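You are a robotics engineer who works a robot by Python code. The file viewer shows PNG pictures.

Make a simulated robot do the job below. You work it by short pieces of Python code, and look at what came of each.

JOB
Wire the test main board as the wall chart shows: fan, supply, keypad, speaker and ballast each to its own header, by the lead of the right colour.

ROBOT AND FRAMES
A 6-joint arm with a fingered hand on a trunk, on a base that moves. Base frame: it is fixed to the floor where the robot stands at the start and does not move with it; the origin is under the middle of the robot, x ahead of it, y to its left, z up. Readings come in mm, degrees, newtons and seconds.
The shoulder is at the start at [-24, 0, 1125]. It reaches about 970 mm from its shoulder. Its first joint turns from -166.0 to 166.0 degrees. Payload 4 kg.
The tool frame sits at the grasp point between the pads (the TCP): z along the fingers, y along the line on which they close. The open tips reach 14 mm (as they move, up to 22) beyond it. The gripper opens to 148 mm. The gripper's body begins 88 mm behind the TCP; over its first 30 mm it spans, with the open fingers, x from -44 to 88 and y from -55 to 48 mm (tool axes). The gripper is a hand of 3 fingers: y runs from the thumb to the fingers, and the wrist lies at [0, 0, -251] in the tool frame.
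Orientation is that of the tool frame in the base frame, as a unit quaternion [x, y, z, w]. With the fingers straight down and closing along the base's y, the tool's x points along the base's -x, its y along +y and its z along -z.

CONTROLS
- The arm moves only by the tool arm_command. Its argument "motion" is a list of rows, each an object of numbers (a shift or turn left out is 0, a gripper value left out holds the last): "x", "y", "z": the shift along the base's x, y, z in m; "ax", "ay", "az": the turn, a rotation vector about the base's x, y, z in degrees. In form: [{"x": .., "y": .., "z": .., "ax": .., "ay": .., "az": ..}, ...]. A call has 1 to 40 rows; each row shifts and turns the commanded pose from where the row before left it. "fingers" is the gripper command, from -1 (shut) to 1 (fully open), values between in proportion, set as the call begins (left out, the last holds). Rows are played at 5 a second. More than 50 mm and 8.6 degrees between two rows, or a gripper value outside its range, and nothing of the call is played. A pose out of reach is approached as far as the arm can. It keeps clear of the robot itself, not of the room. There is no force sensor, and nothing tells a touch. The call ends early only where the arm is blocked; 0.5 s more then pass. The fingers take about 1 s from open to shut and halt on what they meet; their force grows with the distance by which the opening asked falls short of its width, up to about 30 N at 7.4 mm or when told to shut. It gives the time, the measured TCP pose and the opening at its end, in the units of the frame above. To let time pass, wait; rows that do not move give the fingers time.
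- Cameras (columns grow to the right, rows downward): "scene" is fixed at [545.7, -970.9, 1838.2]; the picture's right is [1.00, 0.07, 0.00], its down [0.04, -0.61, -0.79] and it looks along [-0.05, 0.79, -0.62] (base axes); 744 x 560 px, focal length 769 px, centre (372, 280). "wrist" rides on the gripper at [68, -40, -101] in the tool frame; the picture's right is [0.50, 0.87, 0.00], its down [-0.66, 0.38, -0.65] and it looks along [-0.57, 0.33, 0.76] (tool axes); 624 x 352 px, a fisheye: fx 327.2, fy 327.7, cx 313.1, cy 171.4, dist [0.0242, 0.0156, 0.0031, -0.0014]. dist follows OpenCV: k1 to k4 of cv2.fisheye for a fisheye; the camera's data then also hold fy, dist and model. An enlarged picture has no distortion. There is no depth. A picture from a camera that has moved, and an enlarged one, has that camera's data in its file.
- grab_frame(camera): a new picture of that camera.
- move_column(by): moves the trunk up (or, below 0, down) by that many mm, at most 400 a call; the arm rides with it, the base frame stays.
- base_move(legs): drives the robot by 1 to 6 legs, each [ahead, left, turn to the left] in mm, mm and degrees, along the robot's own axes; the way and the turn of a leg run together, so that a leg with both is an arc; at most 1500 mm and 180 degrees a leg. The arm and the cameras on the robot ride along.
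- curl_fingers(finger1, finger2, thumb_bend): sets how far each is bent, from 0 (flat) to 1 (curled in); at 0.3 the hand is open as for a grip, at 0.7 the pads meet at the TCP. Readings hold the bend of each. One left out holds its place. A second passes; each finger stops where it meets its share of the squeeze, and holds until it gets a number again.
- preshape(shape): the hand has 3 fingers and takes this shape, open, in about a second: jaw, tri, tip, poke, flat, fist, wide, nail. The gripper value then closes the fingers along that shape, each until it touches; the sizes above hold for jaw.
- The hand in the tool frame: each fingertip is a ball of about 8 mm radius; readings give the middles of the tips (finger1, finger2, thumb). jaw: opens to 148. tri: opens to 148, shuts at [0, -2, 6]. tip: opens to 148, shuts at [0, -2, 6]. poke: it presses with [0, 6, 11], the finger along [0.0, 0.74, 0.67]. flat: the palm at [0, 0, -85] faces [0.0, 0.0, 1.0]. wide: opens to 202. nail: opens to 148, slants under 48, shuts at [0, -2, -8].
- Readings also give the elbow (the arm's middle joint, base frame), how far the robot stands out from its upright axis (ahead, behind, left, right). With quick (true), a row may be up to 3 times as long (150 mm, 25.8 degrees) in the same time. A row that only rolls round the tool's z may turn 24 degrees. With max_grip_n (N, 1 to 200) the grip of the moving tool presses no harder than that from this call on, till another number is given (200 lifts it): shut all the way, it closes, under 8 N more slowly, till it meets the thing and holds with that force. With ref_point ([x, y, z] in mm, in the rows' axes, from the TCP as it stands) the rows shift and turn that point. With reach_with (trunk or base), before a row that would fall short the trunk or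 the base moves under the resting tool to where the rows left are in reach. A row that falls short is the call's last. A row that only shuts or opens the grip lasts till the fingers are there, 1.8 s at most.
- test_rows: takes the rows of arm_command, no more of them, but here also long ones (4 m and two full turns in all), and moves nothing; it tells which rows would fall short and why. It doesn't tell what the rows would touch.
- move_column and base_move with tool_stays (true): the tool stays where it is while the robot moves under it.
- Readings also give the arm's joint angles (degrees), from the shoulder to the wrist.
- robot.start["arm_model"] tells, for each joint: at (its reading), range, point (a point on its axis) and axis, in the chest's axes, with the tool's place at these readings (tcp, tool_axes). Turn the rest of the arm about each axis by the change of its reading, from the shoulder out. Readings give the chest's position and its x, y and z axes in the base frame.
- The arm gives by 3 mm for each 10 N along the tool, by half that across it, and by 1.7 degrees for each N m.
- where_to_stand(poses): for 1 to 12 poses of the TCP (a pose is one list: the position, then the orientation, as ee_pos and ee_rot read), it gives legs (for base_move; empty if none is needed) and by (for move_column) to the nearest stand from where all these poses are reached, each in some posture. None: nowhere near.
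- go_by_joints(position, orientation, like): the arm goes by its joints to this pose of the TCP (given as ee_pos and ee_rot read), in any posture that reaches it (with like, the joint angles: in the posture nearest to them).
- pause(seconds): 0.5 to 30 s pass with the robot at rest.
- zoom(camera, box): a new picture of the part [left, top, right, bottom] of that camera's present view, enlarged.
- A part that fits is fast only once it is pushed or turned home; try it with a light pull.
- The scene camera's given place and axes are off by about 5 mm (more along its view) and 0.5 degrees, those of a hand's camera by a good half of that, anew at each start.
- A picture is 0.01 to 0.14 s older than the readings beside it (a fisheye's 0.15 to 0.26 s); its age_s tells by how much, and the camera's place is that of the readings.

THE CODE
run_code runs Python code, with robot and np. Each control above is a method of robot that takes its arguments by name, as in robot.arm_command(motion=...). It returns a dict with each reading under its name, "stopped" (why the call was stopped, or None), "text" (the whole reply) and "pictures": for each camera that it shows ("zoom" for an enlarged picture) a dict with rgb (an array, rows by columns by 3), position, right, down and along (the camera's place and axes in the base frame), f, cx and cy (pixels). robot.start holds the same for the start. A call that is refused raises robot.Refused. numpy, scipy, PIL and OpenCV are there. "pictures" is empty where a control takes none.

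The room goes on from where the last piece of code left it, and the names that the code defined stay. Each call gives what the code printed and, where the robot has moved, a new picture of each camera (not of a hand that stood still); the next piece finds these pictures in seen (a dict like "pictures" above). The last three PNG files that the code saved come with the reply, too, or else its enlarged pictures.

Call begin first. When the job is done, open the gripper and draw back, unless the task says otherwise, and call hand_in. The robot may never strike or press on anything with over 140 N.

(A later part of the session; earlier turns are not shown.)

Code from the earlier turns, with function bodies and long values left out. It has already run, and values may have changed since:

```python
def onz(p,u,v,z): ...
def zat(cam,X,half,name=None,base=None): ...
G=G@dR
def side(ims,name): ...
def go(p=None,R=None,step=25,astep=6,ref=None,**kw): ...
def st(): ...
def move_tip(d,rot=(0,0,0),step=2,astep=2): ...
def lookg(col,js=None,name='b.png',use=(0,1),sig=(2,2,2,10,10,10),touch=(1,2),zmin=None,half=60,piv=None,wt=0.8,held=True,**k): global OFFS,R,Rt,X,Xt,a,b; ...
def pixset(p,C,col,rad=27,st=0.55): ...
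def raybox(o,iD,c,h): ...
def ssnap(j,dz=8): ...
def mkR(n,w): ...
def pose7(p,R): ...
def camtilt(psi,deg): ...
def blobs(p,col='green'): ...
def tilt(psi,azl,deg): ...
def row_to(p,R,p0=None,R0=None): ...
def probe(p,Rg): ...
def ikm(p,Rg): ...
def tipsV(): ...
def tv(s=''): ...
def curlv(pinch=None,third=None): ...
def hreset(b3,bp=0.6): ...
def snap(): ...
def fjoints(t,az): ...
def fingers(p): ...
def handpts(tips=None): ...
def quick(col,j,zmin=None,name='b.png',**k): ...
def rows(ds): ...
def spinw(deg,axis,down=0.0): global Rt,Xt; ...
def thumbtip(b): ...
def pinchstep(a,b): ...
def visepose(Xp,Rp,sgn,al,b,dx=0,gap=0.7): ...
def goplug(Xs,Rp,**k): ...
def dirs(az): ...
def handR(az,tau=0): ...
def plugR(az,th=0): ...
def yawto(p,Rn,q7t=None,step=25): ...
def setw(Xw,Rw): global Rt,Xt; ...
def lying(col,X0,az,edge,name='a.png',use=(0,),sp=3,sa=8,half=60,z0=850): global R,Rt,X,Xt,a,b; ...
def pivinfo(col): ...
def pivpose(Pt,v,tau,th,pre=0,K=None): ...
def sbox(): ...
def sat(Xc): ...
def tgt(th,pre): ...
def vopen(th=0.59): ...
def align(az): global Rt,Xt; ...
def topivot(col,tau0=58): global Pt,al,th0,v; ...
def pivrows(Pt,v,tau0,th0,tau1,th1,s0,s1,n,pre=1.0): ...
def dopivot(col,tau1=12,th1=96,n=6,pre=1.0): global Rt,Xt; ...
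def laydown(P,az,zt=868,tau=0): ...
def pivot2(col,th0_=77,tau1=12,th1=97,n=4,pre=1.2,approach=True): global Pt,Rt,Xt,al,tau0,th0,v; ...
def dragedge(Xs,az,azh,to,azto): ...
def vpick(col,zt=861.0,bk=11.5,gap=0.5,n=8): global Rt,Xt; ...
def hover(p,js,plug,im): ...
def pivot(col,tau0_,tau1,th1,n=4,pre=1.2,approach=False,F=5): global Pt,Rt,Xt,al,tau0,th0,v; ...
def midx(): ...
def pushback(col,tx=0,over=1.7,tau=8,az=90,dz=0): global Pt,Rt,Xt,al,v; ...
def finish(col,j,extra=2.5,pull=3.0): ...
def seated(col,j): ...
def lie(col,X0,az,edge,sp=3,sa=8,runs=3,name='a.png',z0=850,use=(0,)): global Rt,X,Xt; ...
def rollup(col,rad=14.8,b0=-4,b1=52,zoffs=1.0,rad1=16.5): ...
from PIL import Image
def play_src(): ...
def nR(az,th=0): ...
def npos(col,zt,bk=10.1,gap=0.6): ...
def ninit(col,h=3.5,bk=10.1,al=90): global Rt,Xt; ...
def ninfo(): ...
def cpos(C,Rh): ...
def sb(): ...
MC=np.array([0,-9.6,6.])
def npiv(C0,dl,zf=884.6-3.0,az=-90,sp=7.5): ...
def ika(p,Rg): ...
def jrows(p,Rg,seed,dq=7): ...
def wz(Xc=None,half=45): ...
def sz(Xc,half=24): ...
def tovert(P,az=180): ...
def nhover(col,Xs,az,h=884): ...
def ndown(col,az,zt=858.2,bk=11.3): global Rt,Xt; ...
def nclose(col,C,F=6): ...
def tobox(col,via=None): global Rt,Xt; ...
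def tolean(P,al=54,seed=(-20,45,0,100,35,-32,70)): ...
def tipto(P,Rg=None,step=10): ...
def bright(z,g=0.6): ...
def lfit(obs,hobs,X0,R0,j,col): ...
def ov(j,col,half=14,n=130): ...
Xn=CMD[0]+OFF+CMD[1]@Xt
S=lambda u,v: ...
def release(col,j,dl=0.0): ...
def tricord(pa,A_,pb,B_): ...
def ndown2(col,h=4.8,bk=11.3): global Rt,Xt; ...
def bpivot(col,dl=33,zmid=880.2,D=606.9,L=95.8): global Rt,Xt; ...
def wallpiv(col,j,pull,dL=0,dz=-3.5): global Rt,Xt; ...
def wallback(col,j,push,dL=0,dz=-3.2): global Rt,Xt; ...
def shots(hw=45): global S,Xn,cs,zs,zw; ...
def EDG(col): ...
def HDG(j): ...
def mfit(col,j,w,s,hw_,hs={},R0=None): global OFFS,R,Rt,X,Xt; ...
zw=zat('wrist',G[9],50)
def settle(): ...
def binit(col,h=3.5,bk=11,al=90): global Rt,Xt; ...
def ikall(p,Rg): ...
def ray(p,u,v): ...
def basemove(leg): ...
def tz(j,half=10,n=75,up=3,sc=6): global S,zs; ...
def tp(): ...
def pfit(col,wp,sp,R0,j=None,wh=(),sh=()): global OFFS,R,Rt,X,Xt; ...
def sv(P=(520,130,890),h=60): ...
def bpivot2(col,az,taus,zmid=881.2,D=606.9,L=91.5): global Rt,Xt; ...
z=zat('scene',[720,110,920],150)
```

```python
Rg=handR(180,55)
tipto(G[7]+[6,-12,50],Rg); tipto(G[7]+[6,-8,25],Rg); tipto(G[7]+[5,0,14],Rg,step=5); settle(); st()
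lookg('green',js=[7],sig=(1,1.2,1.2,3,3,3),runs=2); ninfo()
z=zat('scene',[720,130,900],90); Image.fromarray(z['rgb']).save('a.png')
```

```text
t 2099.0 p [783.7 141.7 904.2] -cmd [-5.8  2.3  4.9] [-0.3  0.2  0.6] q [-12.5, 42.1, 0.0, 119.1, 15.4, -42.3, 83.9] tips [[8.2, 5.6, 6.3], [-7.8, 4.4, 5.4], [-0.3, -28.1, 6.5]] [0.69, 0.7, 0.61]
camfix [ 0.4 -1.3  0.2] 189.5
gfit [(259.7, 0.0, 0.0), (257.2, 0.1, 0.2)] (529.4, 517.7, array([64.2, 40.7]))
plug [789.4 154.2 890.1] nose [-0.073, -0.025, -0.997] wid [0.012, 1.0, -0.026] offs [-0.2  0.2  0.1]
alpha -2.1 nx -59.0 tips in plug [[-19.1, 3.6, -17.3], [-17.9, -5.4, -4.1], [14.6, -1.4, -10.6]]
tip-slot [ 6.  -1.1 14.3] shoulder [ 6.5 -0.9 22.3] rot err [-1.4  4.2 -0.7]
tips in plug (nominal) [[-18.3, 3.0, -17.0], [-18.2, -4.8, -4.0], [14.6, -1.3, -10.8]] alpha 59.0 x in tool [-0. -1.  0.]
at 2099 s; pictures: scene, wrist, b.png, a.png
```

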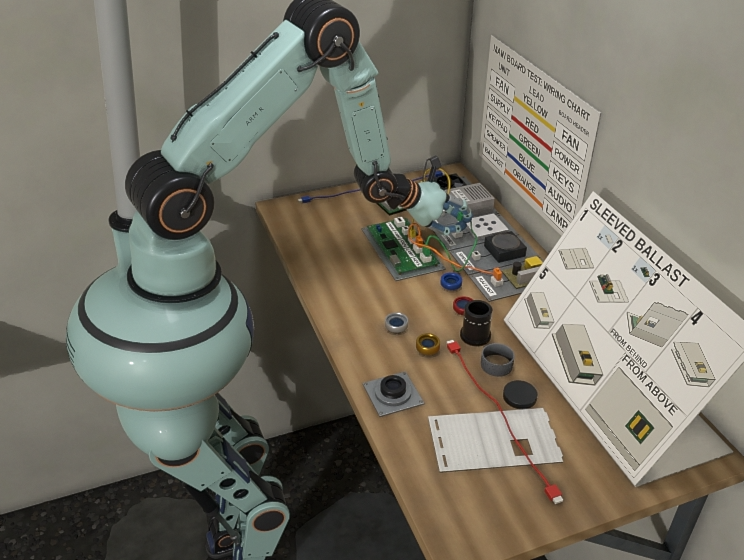

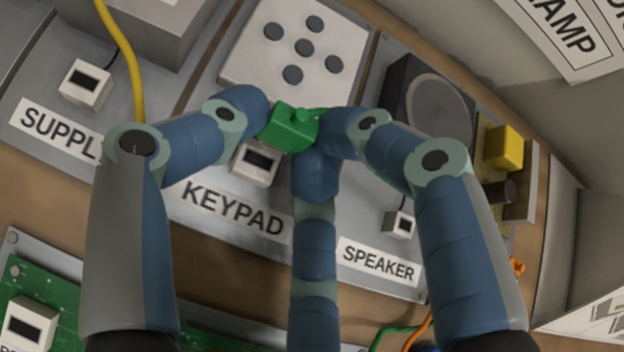

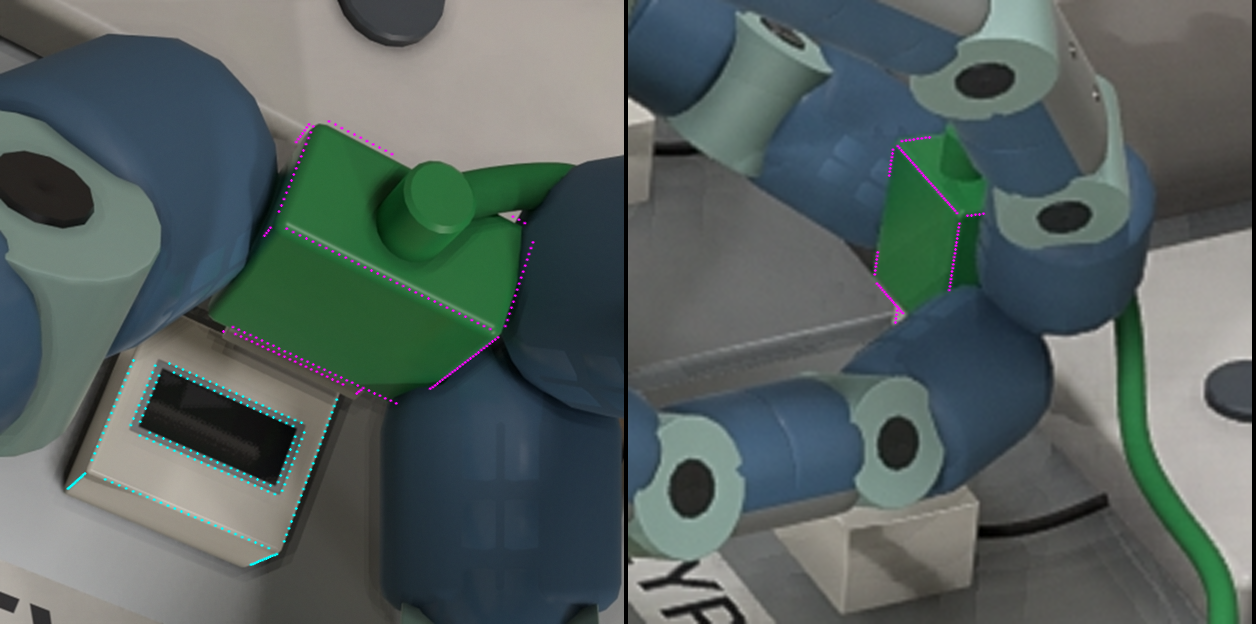

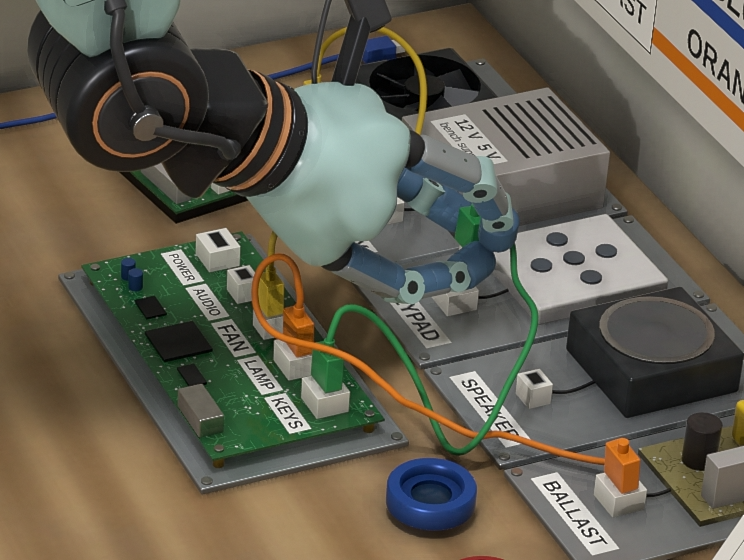

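```python
move_tip([-4,0.8,-9.5],rot=(1.2,-1,0.5)); settle()
lookg('green',js=[7],sig=(1,1.2,1.2,3,3,3),runs=2,name='c.png'); ninfo(); shots()
```

```text
camfix [ 0.4 -1.5 -0.5] 106.3
gfit [(258.4, 0.0, 0.0), (255.9, 0.4, 0.8)] (518.3, 502.3, array([67.4, 41. ]))
plug [783.7 154.4 879.3] nose [-0.094, -0.013, -0.996] wid [0.016, 1.0, -0.014] offs [-0.1  0.2  0.2]
alpha -2.3 nx -60.6 tips in plug [[-19.2, 3.7, -17.5], [-18.0, -5.0, -4.1], [14.5, -1.3, -10.7]]
tip-slot [ 0.1 -0.7  3.5] shoulder [ 0.8 -0.6 11.5] rot err [-0.8  5.4 -0.9]
tips in plug (nominal) [[-18.3, 3.1, -17.2], [-18.3, -4.4, -3.9], [14.5, -1.2, -11.0]] alpha 60.7 x in tool [-0. -1.  0.]
at 2101 s; pictures: scene, wrist, c.png, a.png, b.png
```

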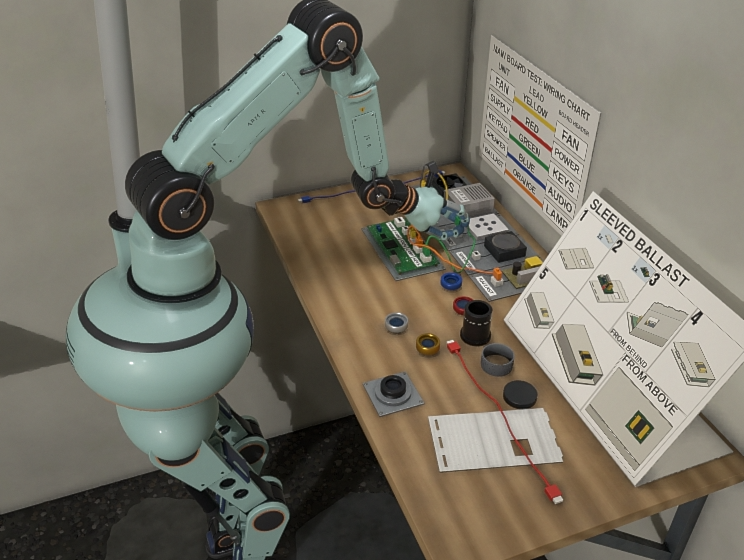

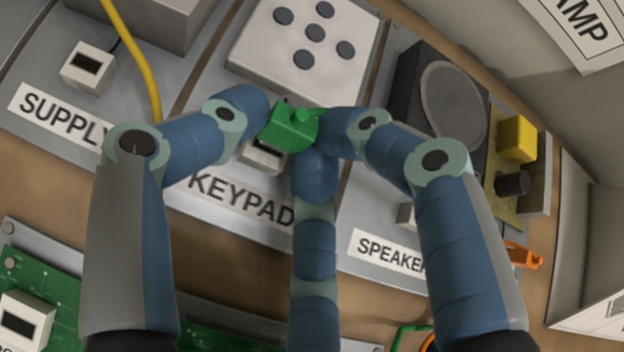

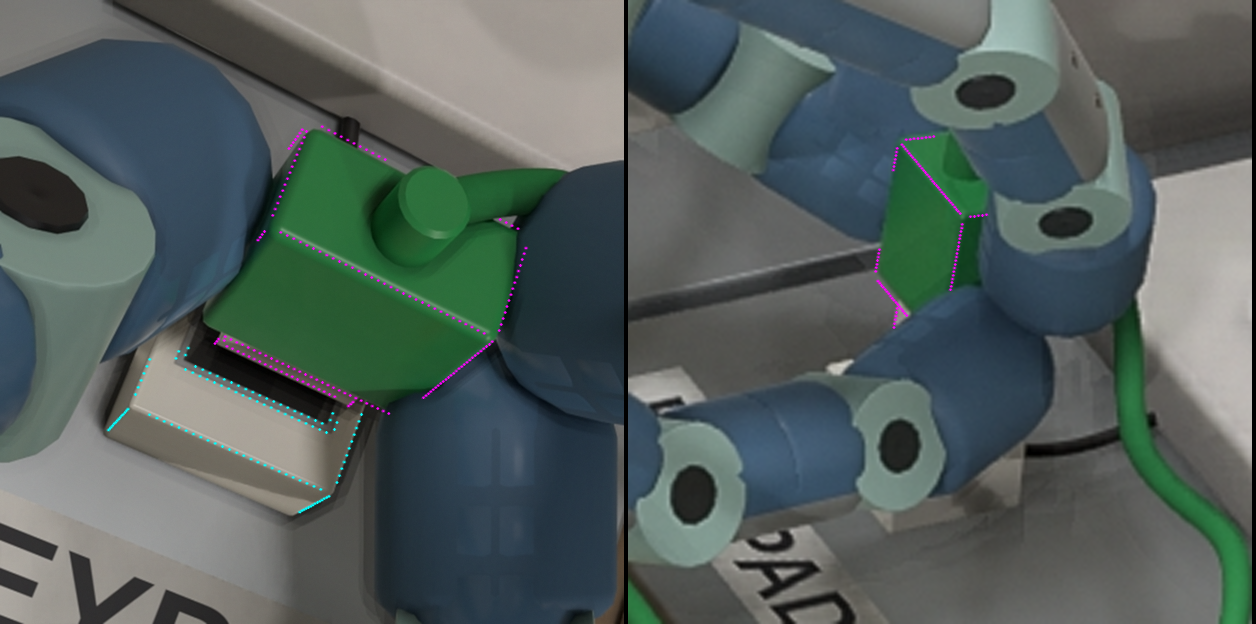

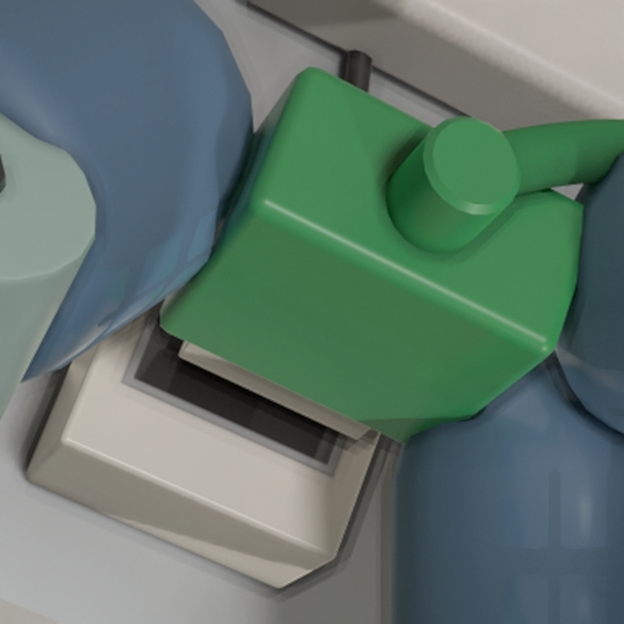

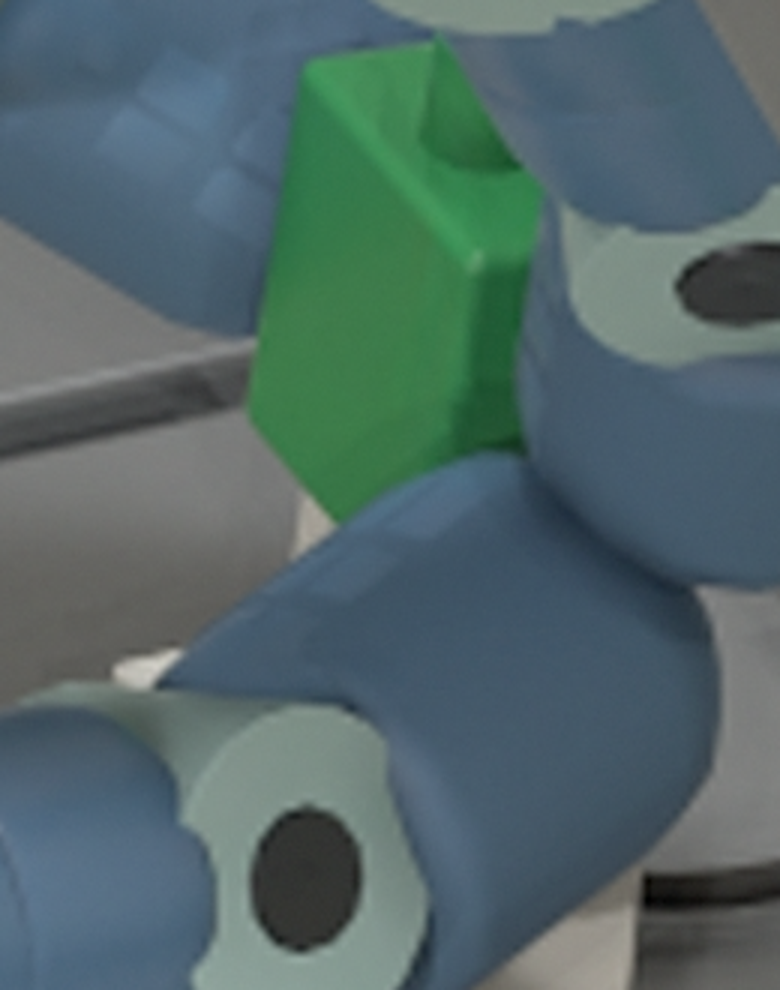

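```python
mfit('green',7,dict(far=[(330,75),(400,112)],left=[(290,97),(268,148)],near=[(275,207),(400,273),(535,345)],nbot=[(175,337),(280,385),(390,436)],lvert=[(195,275),(172,298)],rsil=[(530,370),(495,399)],tn=[(185,358),(355,438)]),
 dict(lvert=[(300,90),(252,390)],near=[(335,95),(470,252)],rvert=[(475,280),(462,420)],nbot=[(260,430),(335,520)],ltop=[(320,58),(425,44)],rtop=[(490,262),(530,252)]),
 dict(sn=[(130,385),(325,473)],sl=[(128,370),(145,335)],sr=[(338,460),(346,442)],n=[(75,445),(200,502),(320,556)],l=[(72,415),(88,375)],r=[(340,545),(372,455)]),
 dict(vfr=[(641,890),(638,970)],l=[(125,660),(170,650)]))
```

```text
res [ 2.4  2.7 -1.1 -0.6 -3.  -1.5  0.4  0.3  0.  -0.  -1.1  0.5  1.3  0.7 -0.9 -0.3 -0.   0.9  0.2  0.2  0.9 -0.4 -0.3 -0.2 -0.3 -0.5  0.3  1.1 -1.4 -1.7  3.9
  2.7 -3.2 -3.8  1.8  0.6 -0.2  0.6  0.7 -0.3 -0.1 -0.4 -1.3 -0.3 -0.3] cam [ 0.5 -1.4  0.1 -0.2  0.1 -0. ] sd [0.1 0.2 0.2 0.5 0.3 0.5]
tip-slot [ 0.9 -0.8  3.8] rot [-1.   3.7 -0.7]
tips in plug (nominal) [[-18.2, 3.0, -17.2], [-18.1, -4.8, -4.2], [14.7, -1.3, -11.3]] alpha 59.0 x in tool [-0. -1.  0.]
at 2101 s; pictures: none, as the robot has not moved
```

```python
move_tip([-0.7,0.8,-1.5],rot=(0.8,0,0.5)); settle(); ims=[wz()]; st()
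move_tip([0,0,-2.3]); settle(); ims+=[wz()]; st()
move_tip([-0.2,0,-2.0]); settle(); ims+=[wz(),ov(7,'green',n=170)]; st()
side(ims,'a.png')
z=zat('scene',[690,125,900],40); Image.fromarray(z['rgb']).save('b.png')
```

```text
t 2102.2 p [777.7 142.6 893. ] -cmd [-7.   2.5  5.2] [-0.8  0.5  0.5] q [-11.8, 43.8, 0.0, 120.0, 11.4, -45.2, 87.6] tips [[8.2, 5.6, 6.3], [-7.8, 4.4, 5.4], [-0.3, -28.1, 6.5]] [0.69, 0.7, 0.61]
t 2103.7 p [777.  143.1 890.7] -cmd [-7.7  3.   5.2] [-0.4  0.4  0.6] q [-11.7, 44.1, 0.0, 120.0, 11.1, -45.4, 88.1] tips [[8.2, 5.6, 6.3], [-7.8, 4.4, 5.4], [-0.3, -28.1, 6.5]] [0.69, 0.7, 0.61]
t 2104.8 p [777.6 142.4 889.9] -cmd [-6.8  2.3  6.4] [-0.5  0.7  0.5] q [-11.7, 44.3, 0.0, 119.9, 11.1, -45.4, 88.1] tips [[8.2, 5.6, 6.3], [-7.8, 4.4, 5.4], [-0.3, -28.1, 6.5]] [0.69, 0.7, 0.61]
at 2105 s; pictures: scene, wrist, a.png, b.png
```

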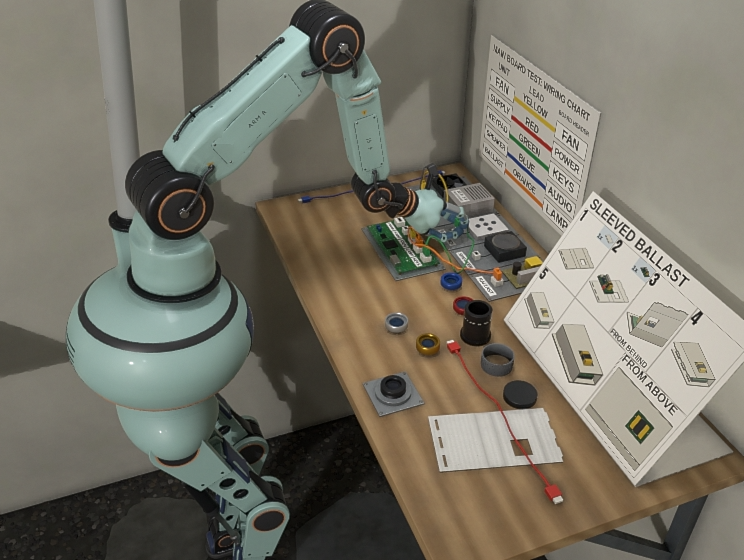

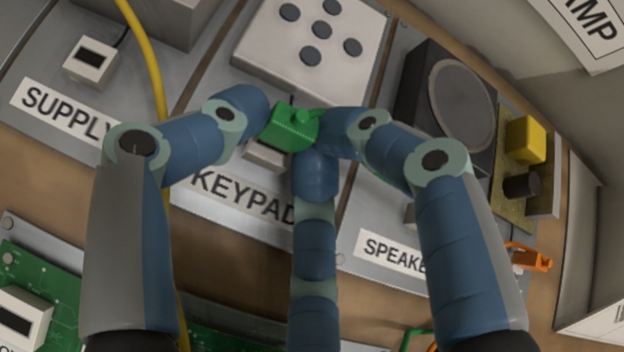

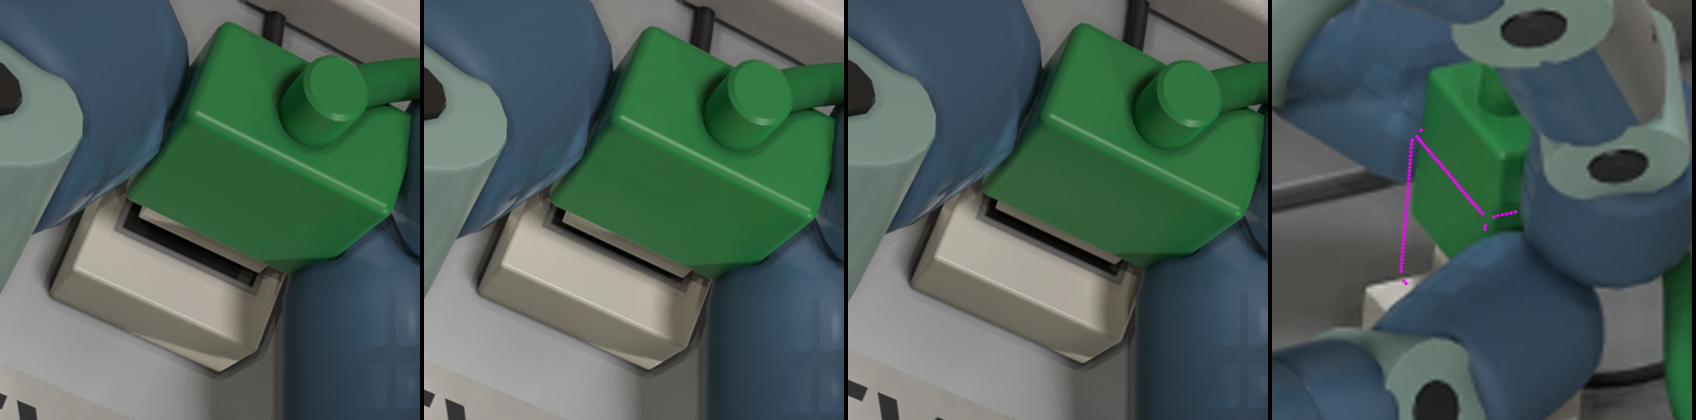

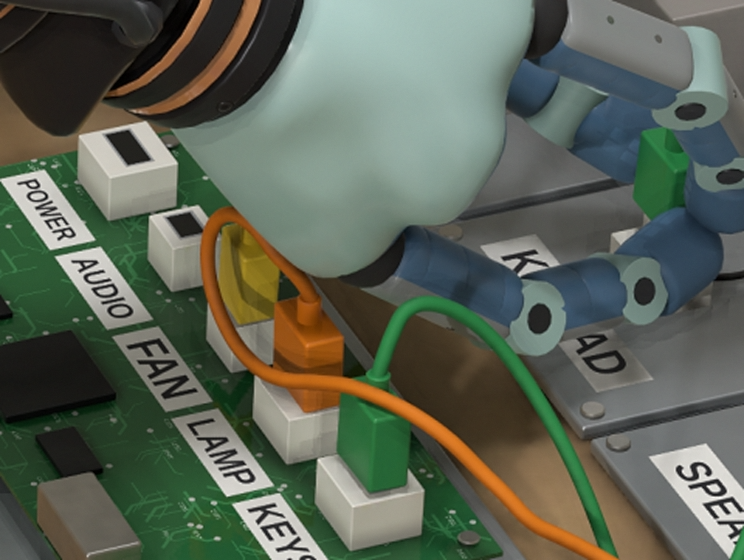

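```python
lookg('green',js=[7],sig=(1,1.2,1.2,3,3,3),runs=2,name='c.png'); ninfo(); shots()
```

```text
camfix [ 0.2 -1.2 -0.6] 91.3
gfit [(243.9, 0.0, 0.0), (243.3, 0.3, 0.1)] (500.8, 478.8, array([62.6, 38.5]))
plug [783.  155.5 875.3] nose [-0.062, 0.019, -0.998] wid [-0.004, 1.0, 0.02] offs [-0.   0.1  0.1]
alpha -0.7 nx -58.9 tips in plug [[-19.2, 3.9, -17.2], [-18.1, -5.1, -4.0], [14.4, -1.0, -10.0]]
tip-slot [-0.3  0.6 -0.5] shoulder [0.2 0.4 7.5] rot err [1.1 3.6 0.3]
tips in plug (nominal) [[-18.3, 3.3, -16.8], [-18.4, -4.5, -3.8], [14.4, -0.9, -10.3]] alpha 58.9 x in tool [ 0. -1.  0.]
at 2105 s; pictures: c.png, a.png, b.png
```

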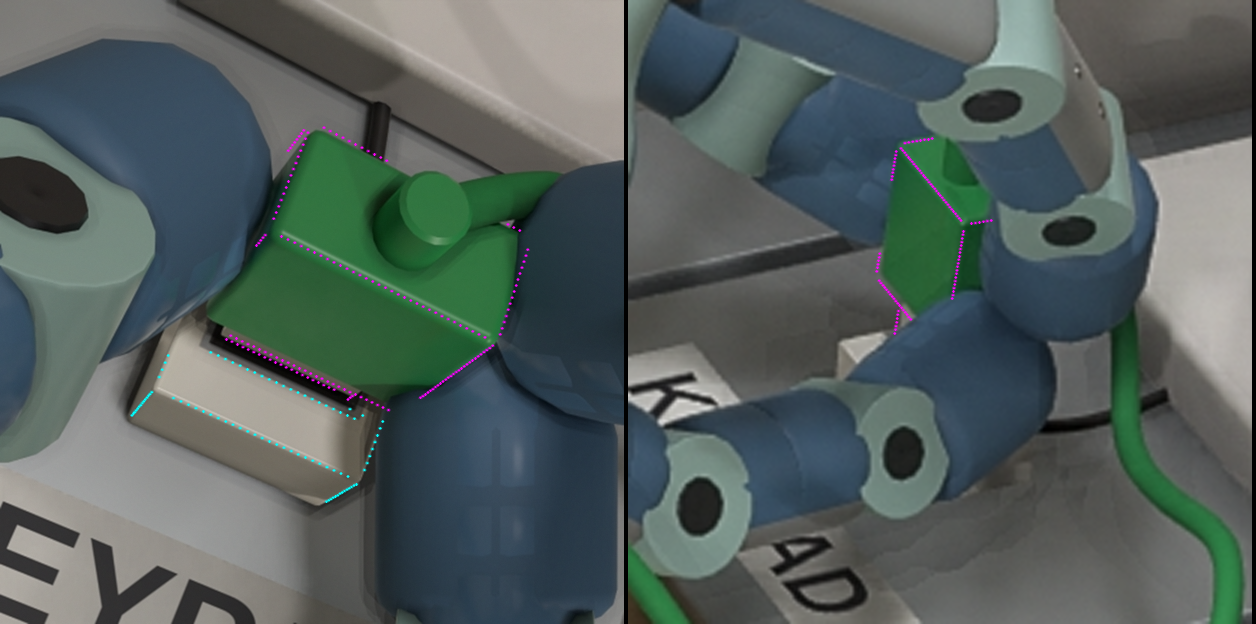

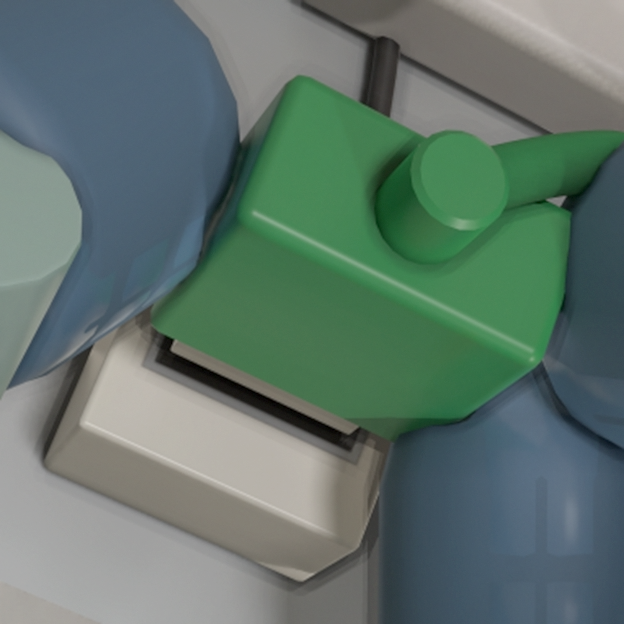

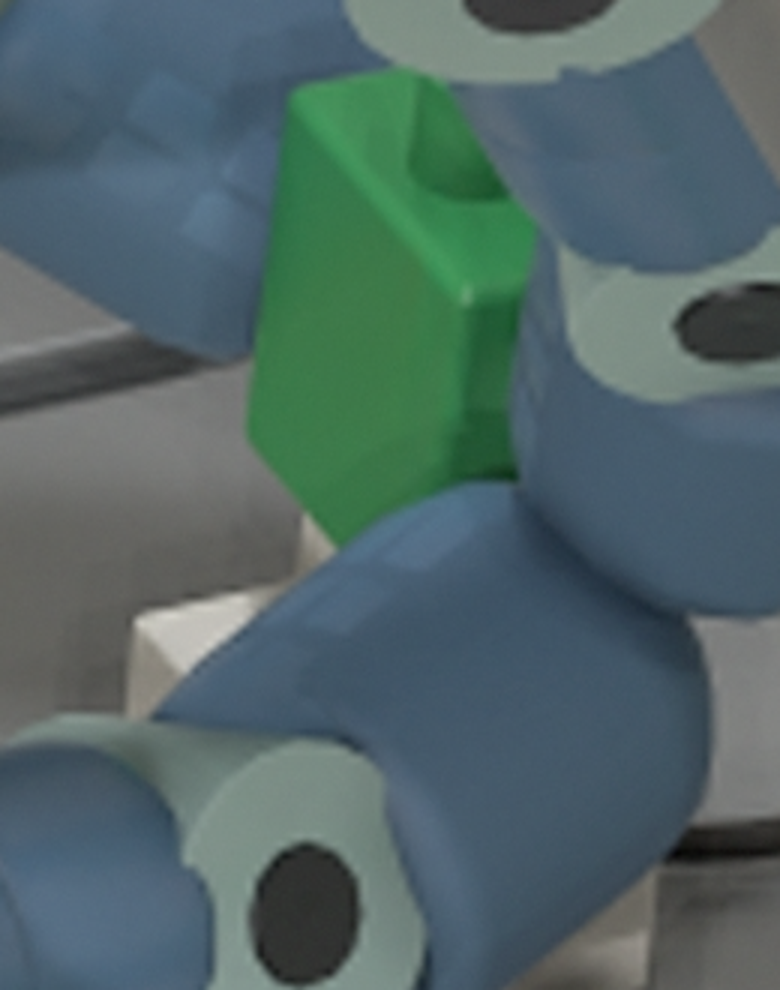

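```python
move_tip([0,0,1.6]); move_tip([-1.1,-0.2,0]); settle(); ims=[wz()]; st()
move_tip([0,0,-2.0]); settle(); ims+=[wz()]; st()
move_tip([0,0,-1.2]); settle(); ims+=[wz(),ov(7,'green',n=170)]; st()
side(ims,'a.png')
```

```text
t 2106.5 p [777.5 142.4 889.2] -cmd [-5.8  2.5  4.1] [-0.5  0.5  0.4] q [-11.7, 44.3, 0.0, 120.1, 11.1, -45.8, 88.1] tips [[8.2, 5.6, 6.3], [-7.8, 4.4, 5.4], [-0.3, -28.1, 6.5]] [0.69, 0.7, 0.61]
t 2107.5 p [776.7 142.2 888.7] -cmd [-6.7  2.3  5.6] [-0.6  0.5  0.4] q [-11.8, 44.4, 0.0, 120.0, 11.1, -45.7, 88.1] tips [[8.2, 5.6, 6.3], [-7.8, 4.4, 5.4], [-0.3, -28.1, 6.5]] [0.69, 0.7, 0.61]
t 2108.4 p [775.7 142.3 888. ] -cmd [-7.7  2.4  6.1] [-0.5  0.6  0.5] q [-11.8, 44.5, 0.0, 120.1, 11.1, -45.8, 88.1] tips [[8.2, 5.6, 6.3], [-7.8, 4.4, 5.4], [-0.3, -28.1, 6.5]] [0.69, 0.7, 0.61]
at 2108 s; pictures: scene, wrist, a.png
```

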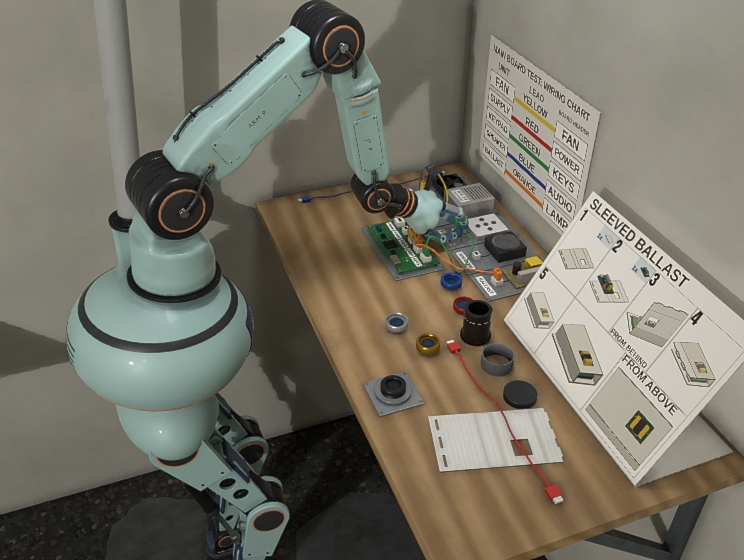

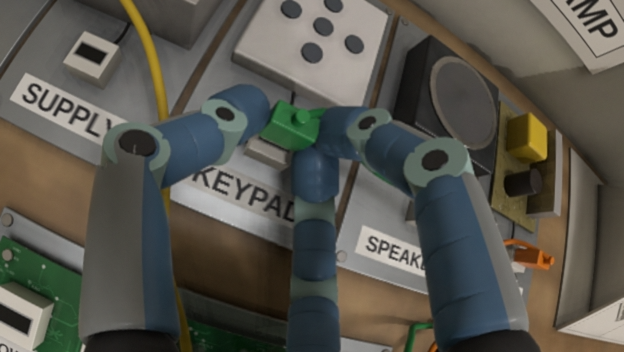

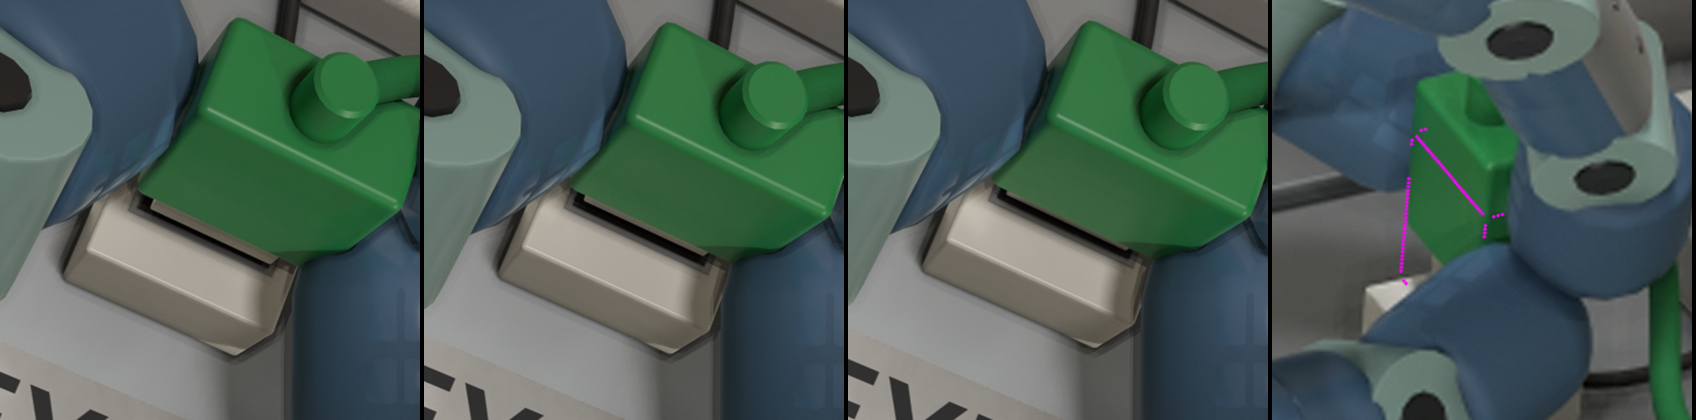

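```python
lookg('green',js=[7],sig=(1,1.2,1.2,4,3,3),runs=2,name='c.png'); ninfo()
z=zat('scene',[690,125,900],40); Image.fromarray(z['rgb']).save('b.png')
```

```text
camfix [-0.1 -1.3  0.2] 44.8
gfit [(225.0, 0.0, 0.0), (224.7, 0.0, 0.1)] (463.1, 444.7, array([55.9, 36.5]))
plug [782.9 155.1 874.6] nose [-0.0, 0.013, -1.0] wid [-0.008, 1.0, 0.013] offs [-0.3  0.2  0.1]
alpha -1.3 nx -55.5 tips in plug [[-18.9, 3.3, -17.2], [-17.7, -6.6, -4.5], [14.8, -2.0, -10.5]]
tip-slot [ 0.1  0.1 -1.2] shoulder [ 0.1 -0.   6.8] rot err [0.8 0.  0.5]
tips in plug (nominal) [[-18.0, 2.7, -16.8], [-18.0, -6.0, -4.3], [14.8, -1.8, -10.7]] alpha 55.5 x in tool [-0. -1.  0.]
at 2108 s; pictures: c.png, b.png
```

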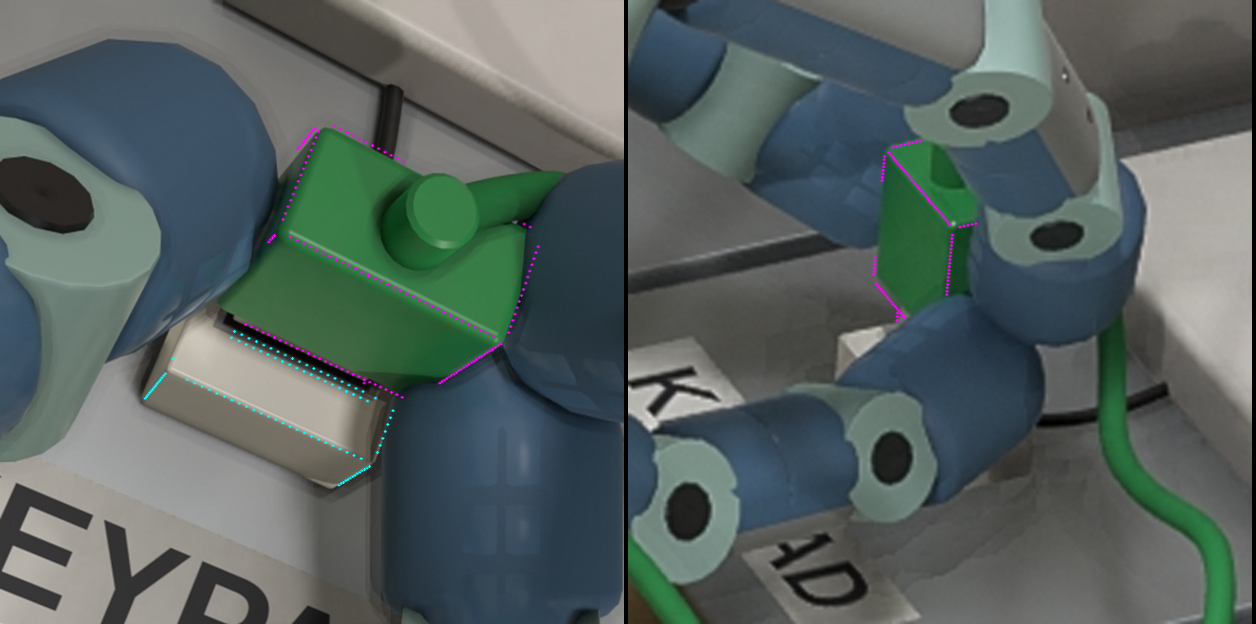

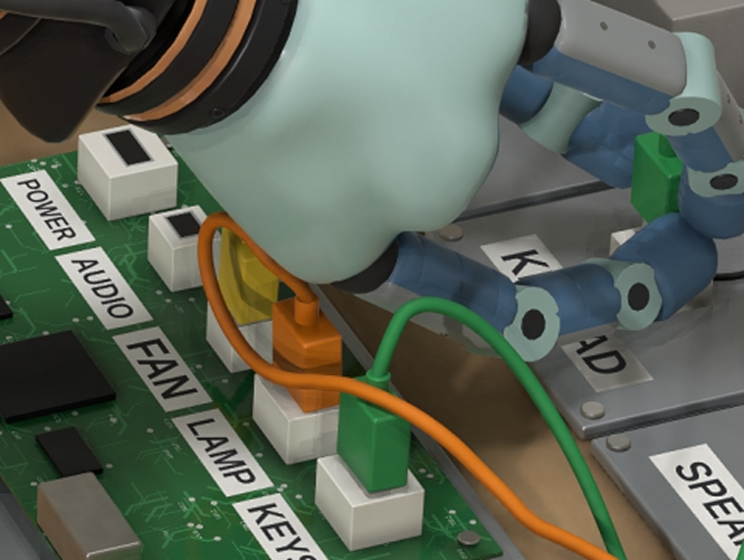

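```python
move_tip([0,0,4.0]); settle(); st()
lookg('green',js=[7],sig=(1,1.2,1.2,4,3,3),runs=2,name='c.png'); ninfo(); shots()
```

```text
t 2109.6 p [777.8 142.1 891.5] -cmd [-5.5  2.2  5.6] [-0.5  0.1  0.6] q [-11.8, 44.2, 0.0, 120.3, 11.0, -46.2, 88.2] tips [[8.2, 5.6, 6.3], [-7.8, 4.4, 5.4], [-0.3, -28.1, 6.5]] [0.69, 0.7, 0.61]
camfix [ 0.8 -1.6 -4.2] 103.1
gfit [(217.8, 0.0, 0.0), (215.2, 0.9, 3.8)] (452.6, 420.4, array([58.3, 35.4]))
plug [782.8 155.2 876.1] nose [-0.048, 0.012, -0.999] wid [-0.014, 1.0, 0.013] offs [-0.1  0.2  0.2]
alpha -1.4 nx -58.6 tips in plug [[-20.1, 4.5, -14.8], [-18.8, -4.6, -1.6], [13.7, -0.2, -7.9]]
tip-slot [-0.4  0.2  0.3] shoulder [0.  0.1 8.3] rot err [0.7 2.7 0.8]
tips in plug (nominal) [[-19.2, 4.0, -14.5], [-19.1, -3.9, -1.5], [13.7, -0.0, -8.1]] alpha 58.6 x in tool [-0. -1.  0.]
at 2110 s; pictures: scene, wrist, c.png, a.png, b.png
```

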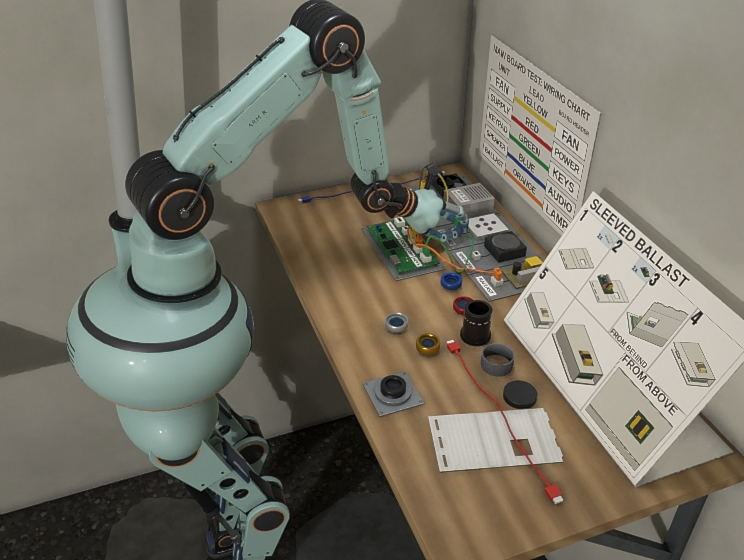

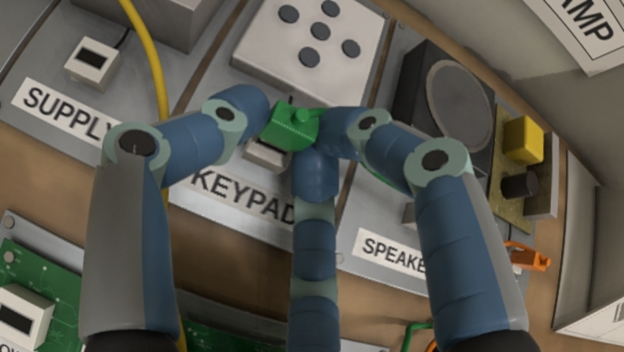

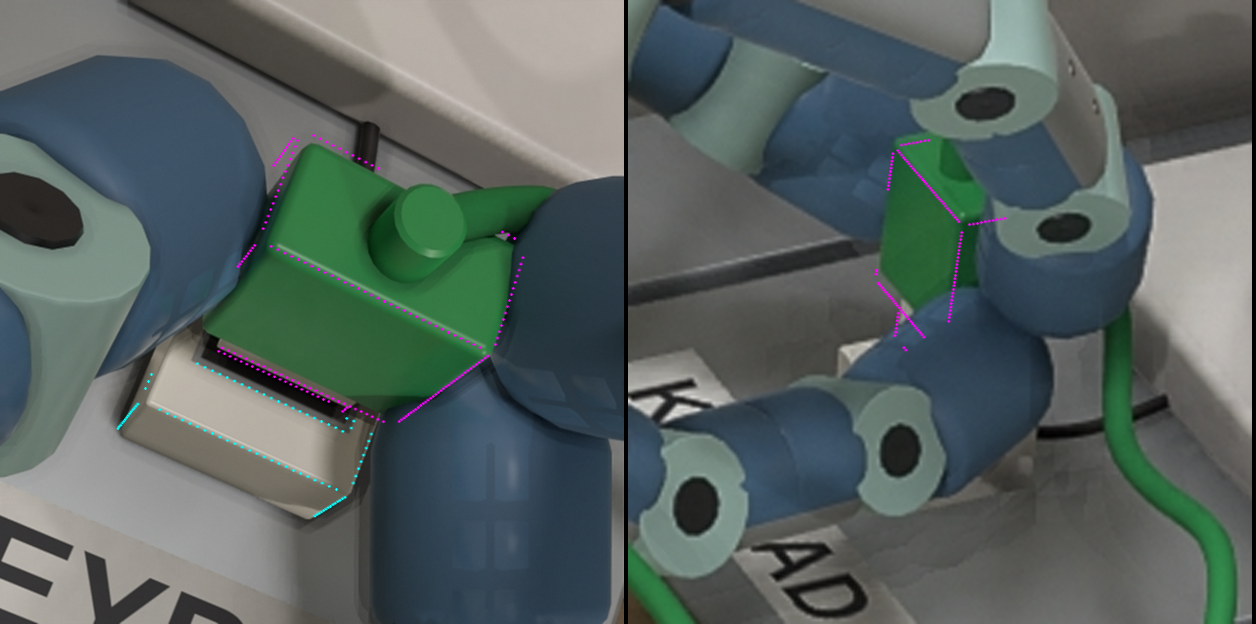

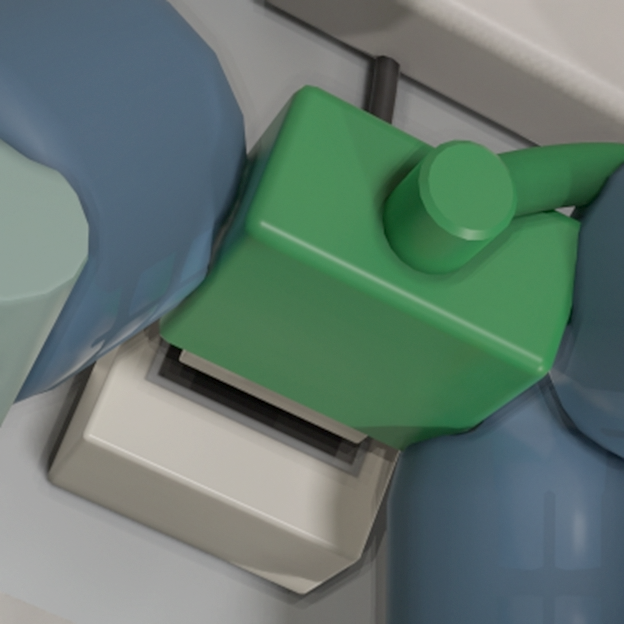

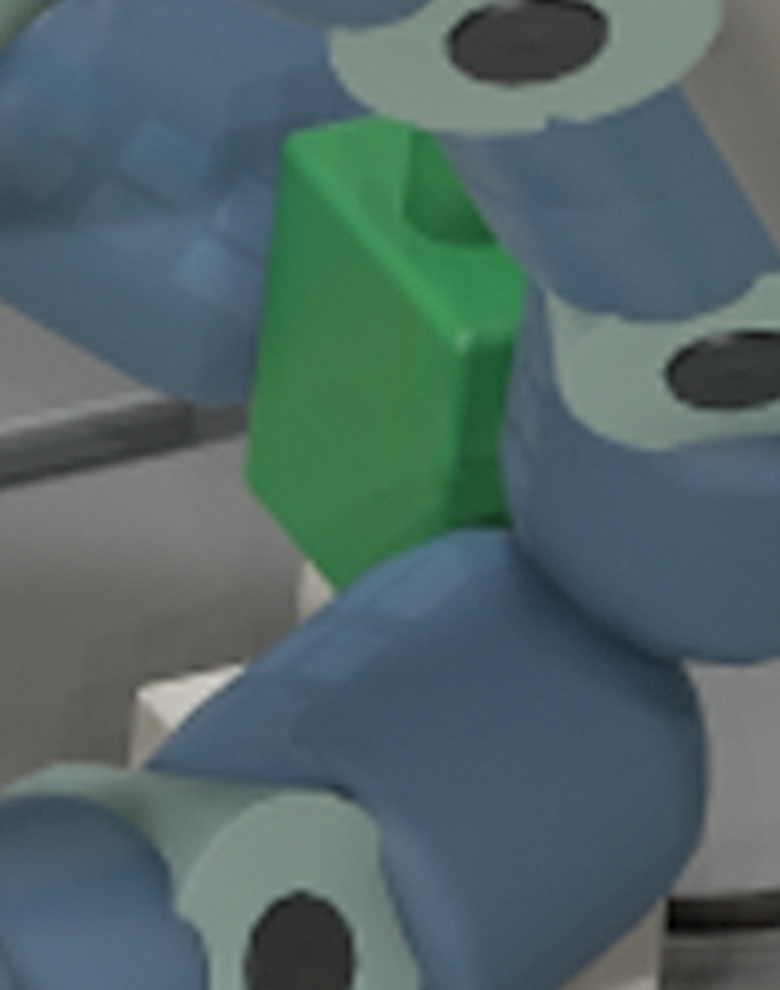

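```python
Xn=Xn+[0,0,2.0]
mfit('green',7,dict(far=[(325,92),(400,130)],left=[(285,110),(262,162)],near=[(275,230),(400,297),(530,365)],nbot=[(178,347),(280,396),(388,446)],lvert=[(195,285),(172,310)],rsil=[(525,390),(490,418)],tn=[(188,366),(355,443)]),
 dict(lvert=[(279,170),(249,450)],near=[(310,165),(455,332)],rvert=[(462,360),(450,490)],nbot=[(258,500),(328,582)],ltop=[(305,130),(375,119)],rtop=[(478,340),(508,333)]),
 dict(sn=[(155,381),(345,472)],sl=[(151,365),(158,347)],sr=[(362,462),(367,448)],n=[(95,440),(220,497),(345,556)],l=[(93,410),(108,368)],r=[(366,535),(388,465)]),
 dict(vfr=[(667,910),(664,975)],l=[(150,684),(235,665)],vnl=[(134,715),(130,755)]))
E=EDG('green');H=HDG(7)
for k in ('tn',): print(k,[onz(zw,u,v,G[7][2]+1.8)-G[7] for u,v in [(182,362),(362,443)]])
print([onz(zw,u,v,G[7][2])-G[7] for u,v in [(147,377),(356,477),(160,371),(349,462),(85,437),(357,560)]])
```

```text
res [ 2.6  2.4 -0.6 -0.  -3.2 -1.2  0.3 -0.4  0.2  0.1 -1.   0.2  0.9  0.2 -0.4 -0.5  0.1  0.9  0.1  0.1  0.3  0.2 -0.4 -0.4  0.1 -0.5  0.1  0.3 -1.2 -2.3  3.
  3.2 -4.2 -4.   1.5  1.2  0.2 -0.   1.2 -0.3  1.5 -1.  -1.6 -0.3 -0.2  0.6  0.8] cam [-0.2 -0.8 -0.5 -0.2  0.1 -0. ] sd [0.1 0.2 0.2 0.5 0.3 0.5]
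tip-slot [ 0.5 -0.3  1.4] rot [-0.5  0.7  0.1]
tips in plug (nominal) [[-18.2, 3.0, -16.4], [-18.0, -5.3, -3.7], [14.7, -1.6, -10.9]] alpha 56.7 x in tool [-0. -1.  0.]
tn [array([-1.6,  6.8,  1.8]), array([-1.4, -6.3,  1.8])]
[array([-3. ,  8.3,  0. ]), array([-3.1, -7.2,  0. ]), array([-2.2,  7.6,  0. ]), array([-2.4, -6.4,  0. ]), array([-8.5, 10.4,  0. ]), array([-8.5, -9.2,  0. ])]
at 2110 s; pictures: none, as the robot has not moved
```

```python
move_tip([-1.1,0.3,0]); settle(); ims=[wz()]; st()
move_tip([0,0,-1.6]); settle(); ims+=[wz()]; st()
move_tip([0,0,-1.6]); settle(); ims+=[wz(),ov(7,'green',n=170)]; st()
side(ims,'a.png')
```

```text
t 2110.5 p [775.8 142.5 892.1] -cmd [-6.5  2.3  6.2] [-0.4  0.2  0.5] q [-11.7, 44.2, 0.0, 120.5, 10.9, -46.5, 88.3] tips [[8.2, 5.6, 6.3], [-7.8, 4.4, 5.4], [-0.3, -28.1, 6.5]] [0.69, 0.7, 0.61]
t 2111.5 p [774.3 141.8 890. ] -cmd [-8.   1.6  5.7] [-0.5  0.5  0.5] q [-11.7, 44.3, 0.0, 120.3, 11.1, -46.1, 88.2] tips [[8.2, 5.6, 6.3], [-7.8, 4.4, 5.4], [-0.3, -28.1, 6.5]] [0.69, 0.7, 0.61]
t 2112.9 p [774.1 142.8 888.4] -cmd [-8.2  2.6  5.7] [-0.5  0.6  0.4] q [-11.7, 44.4, 0.0, 120.2, 11.0, -45.9, 88.2] tips [[6.7, 3.6, 5.7], [-7.8, 4.4, 5.4], [-0.3, -29.2, 7.8]] [0.7, 0.7, 0.61]
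at 2113 s; pictures: scene, wrist, a.png
```

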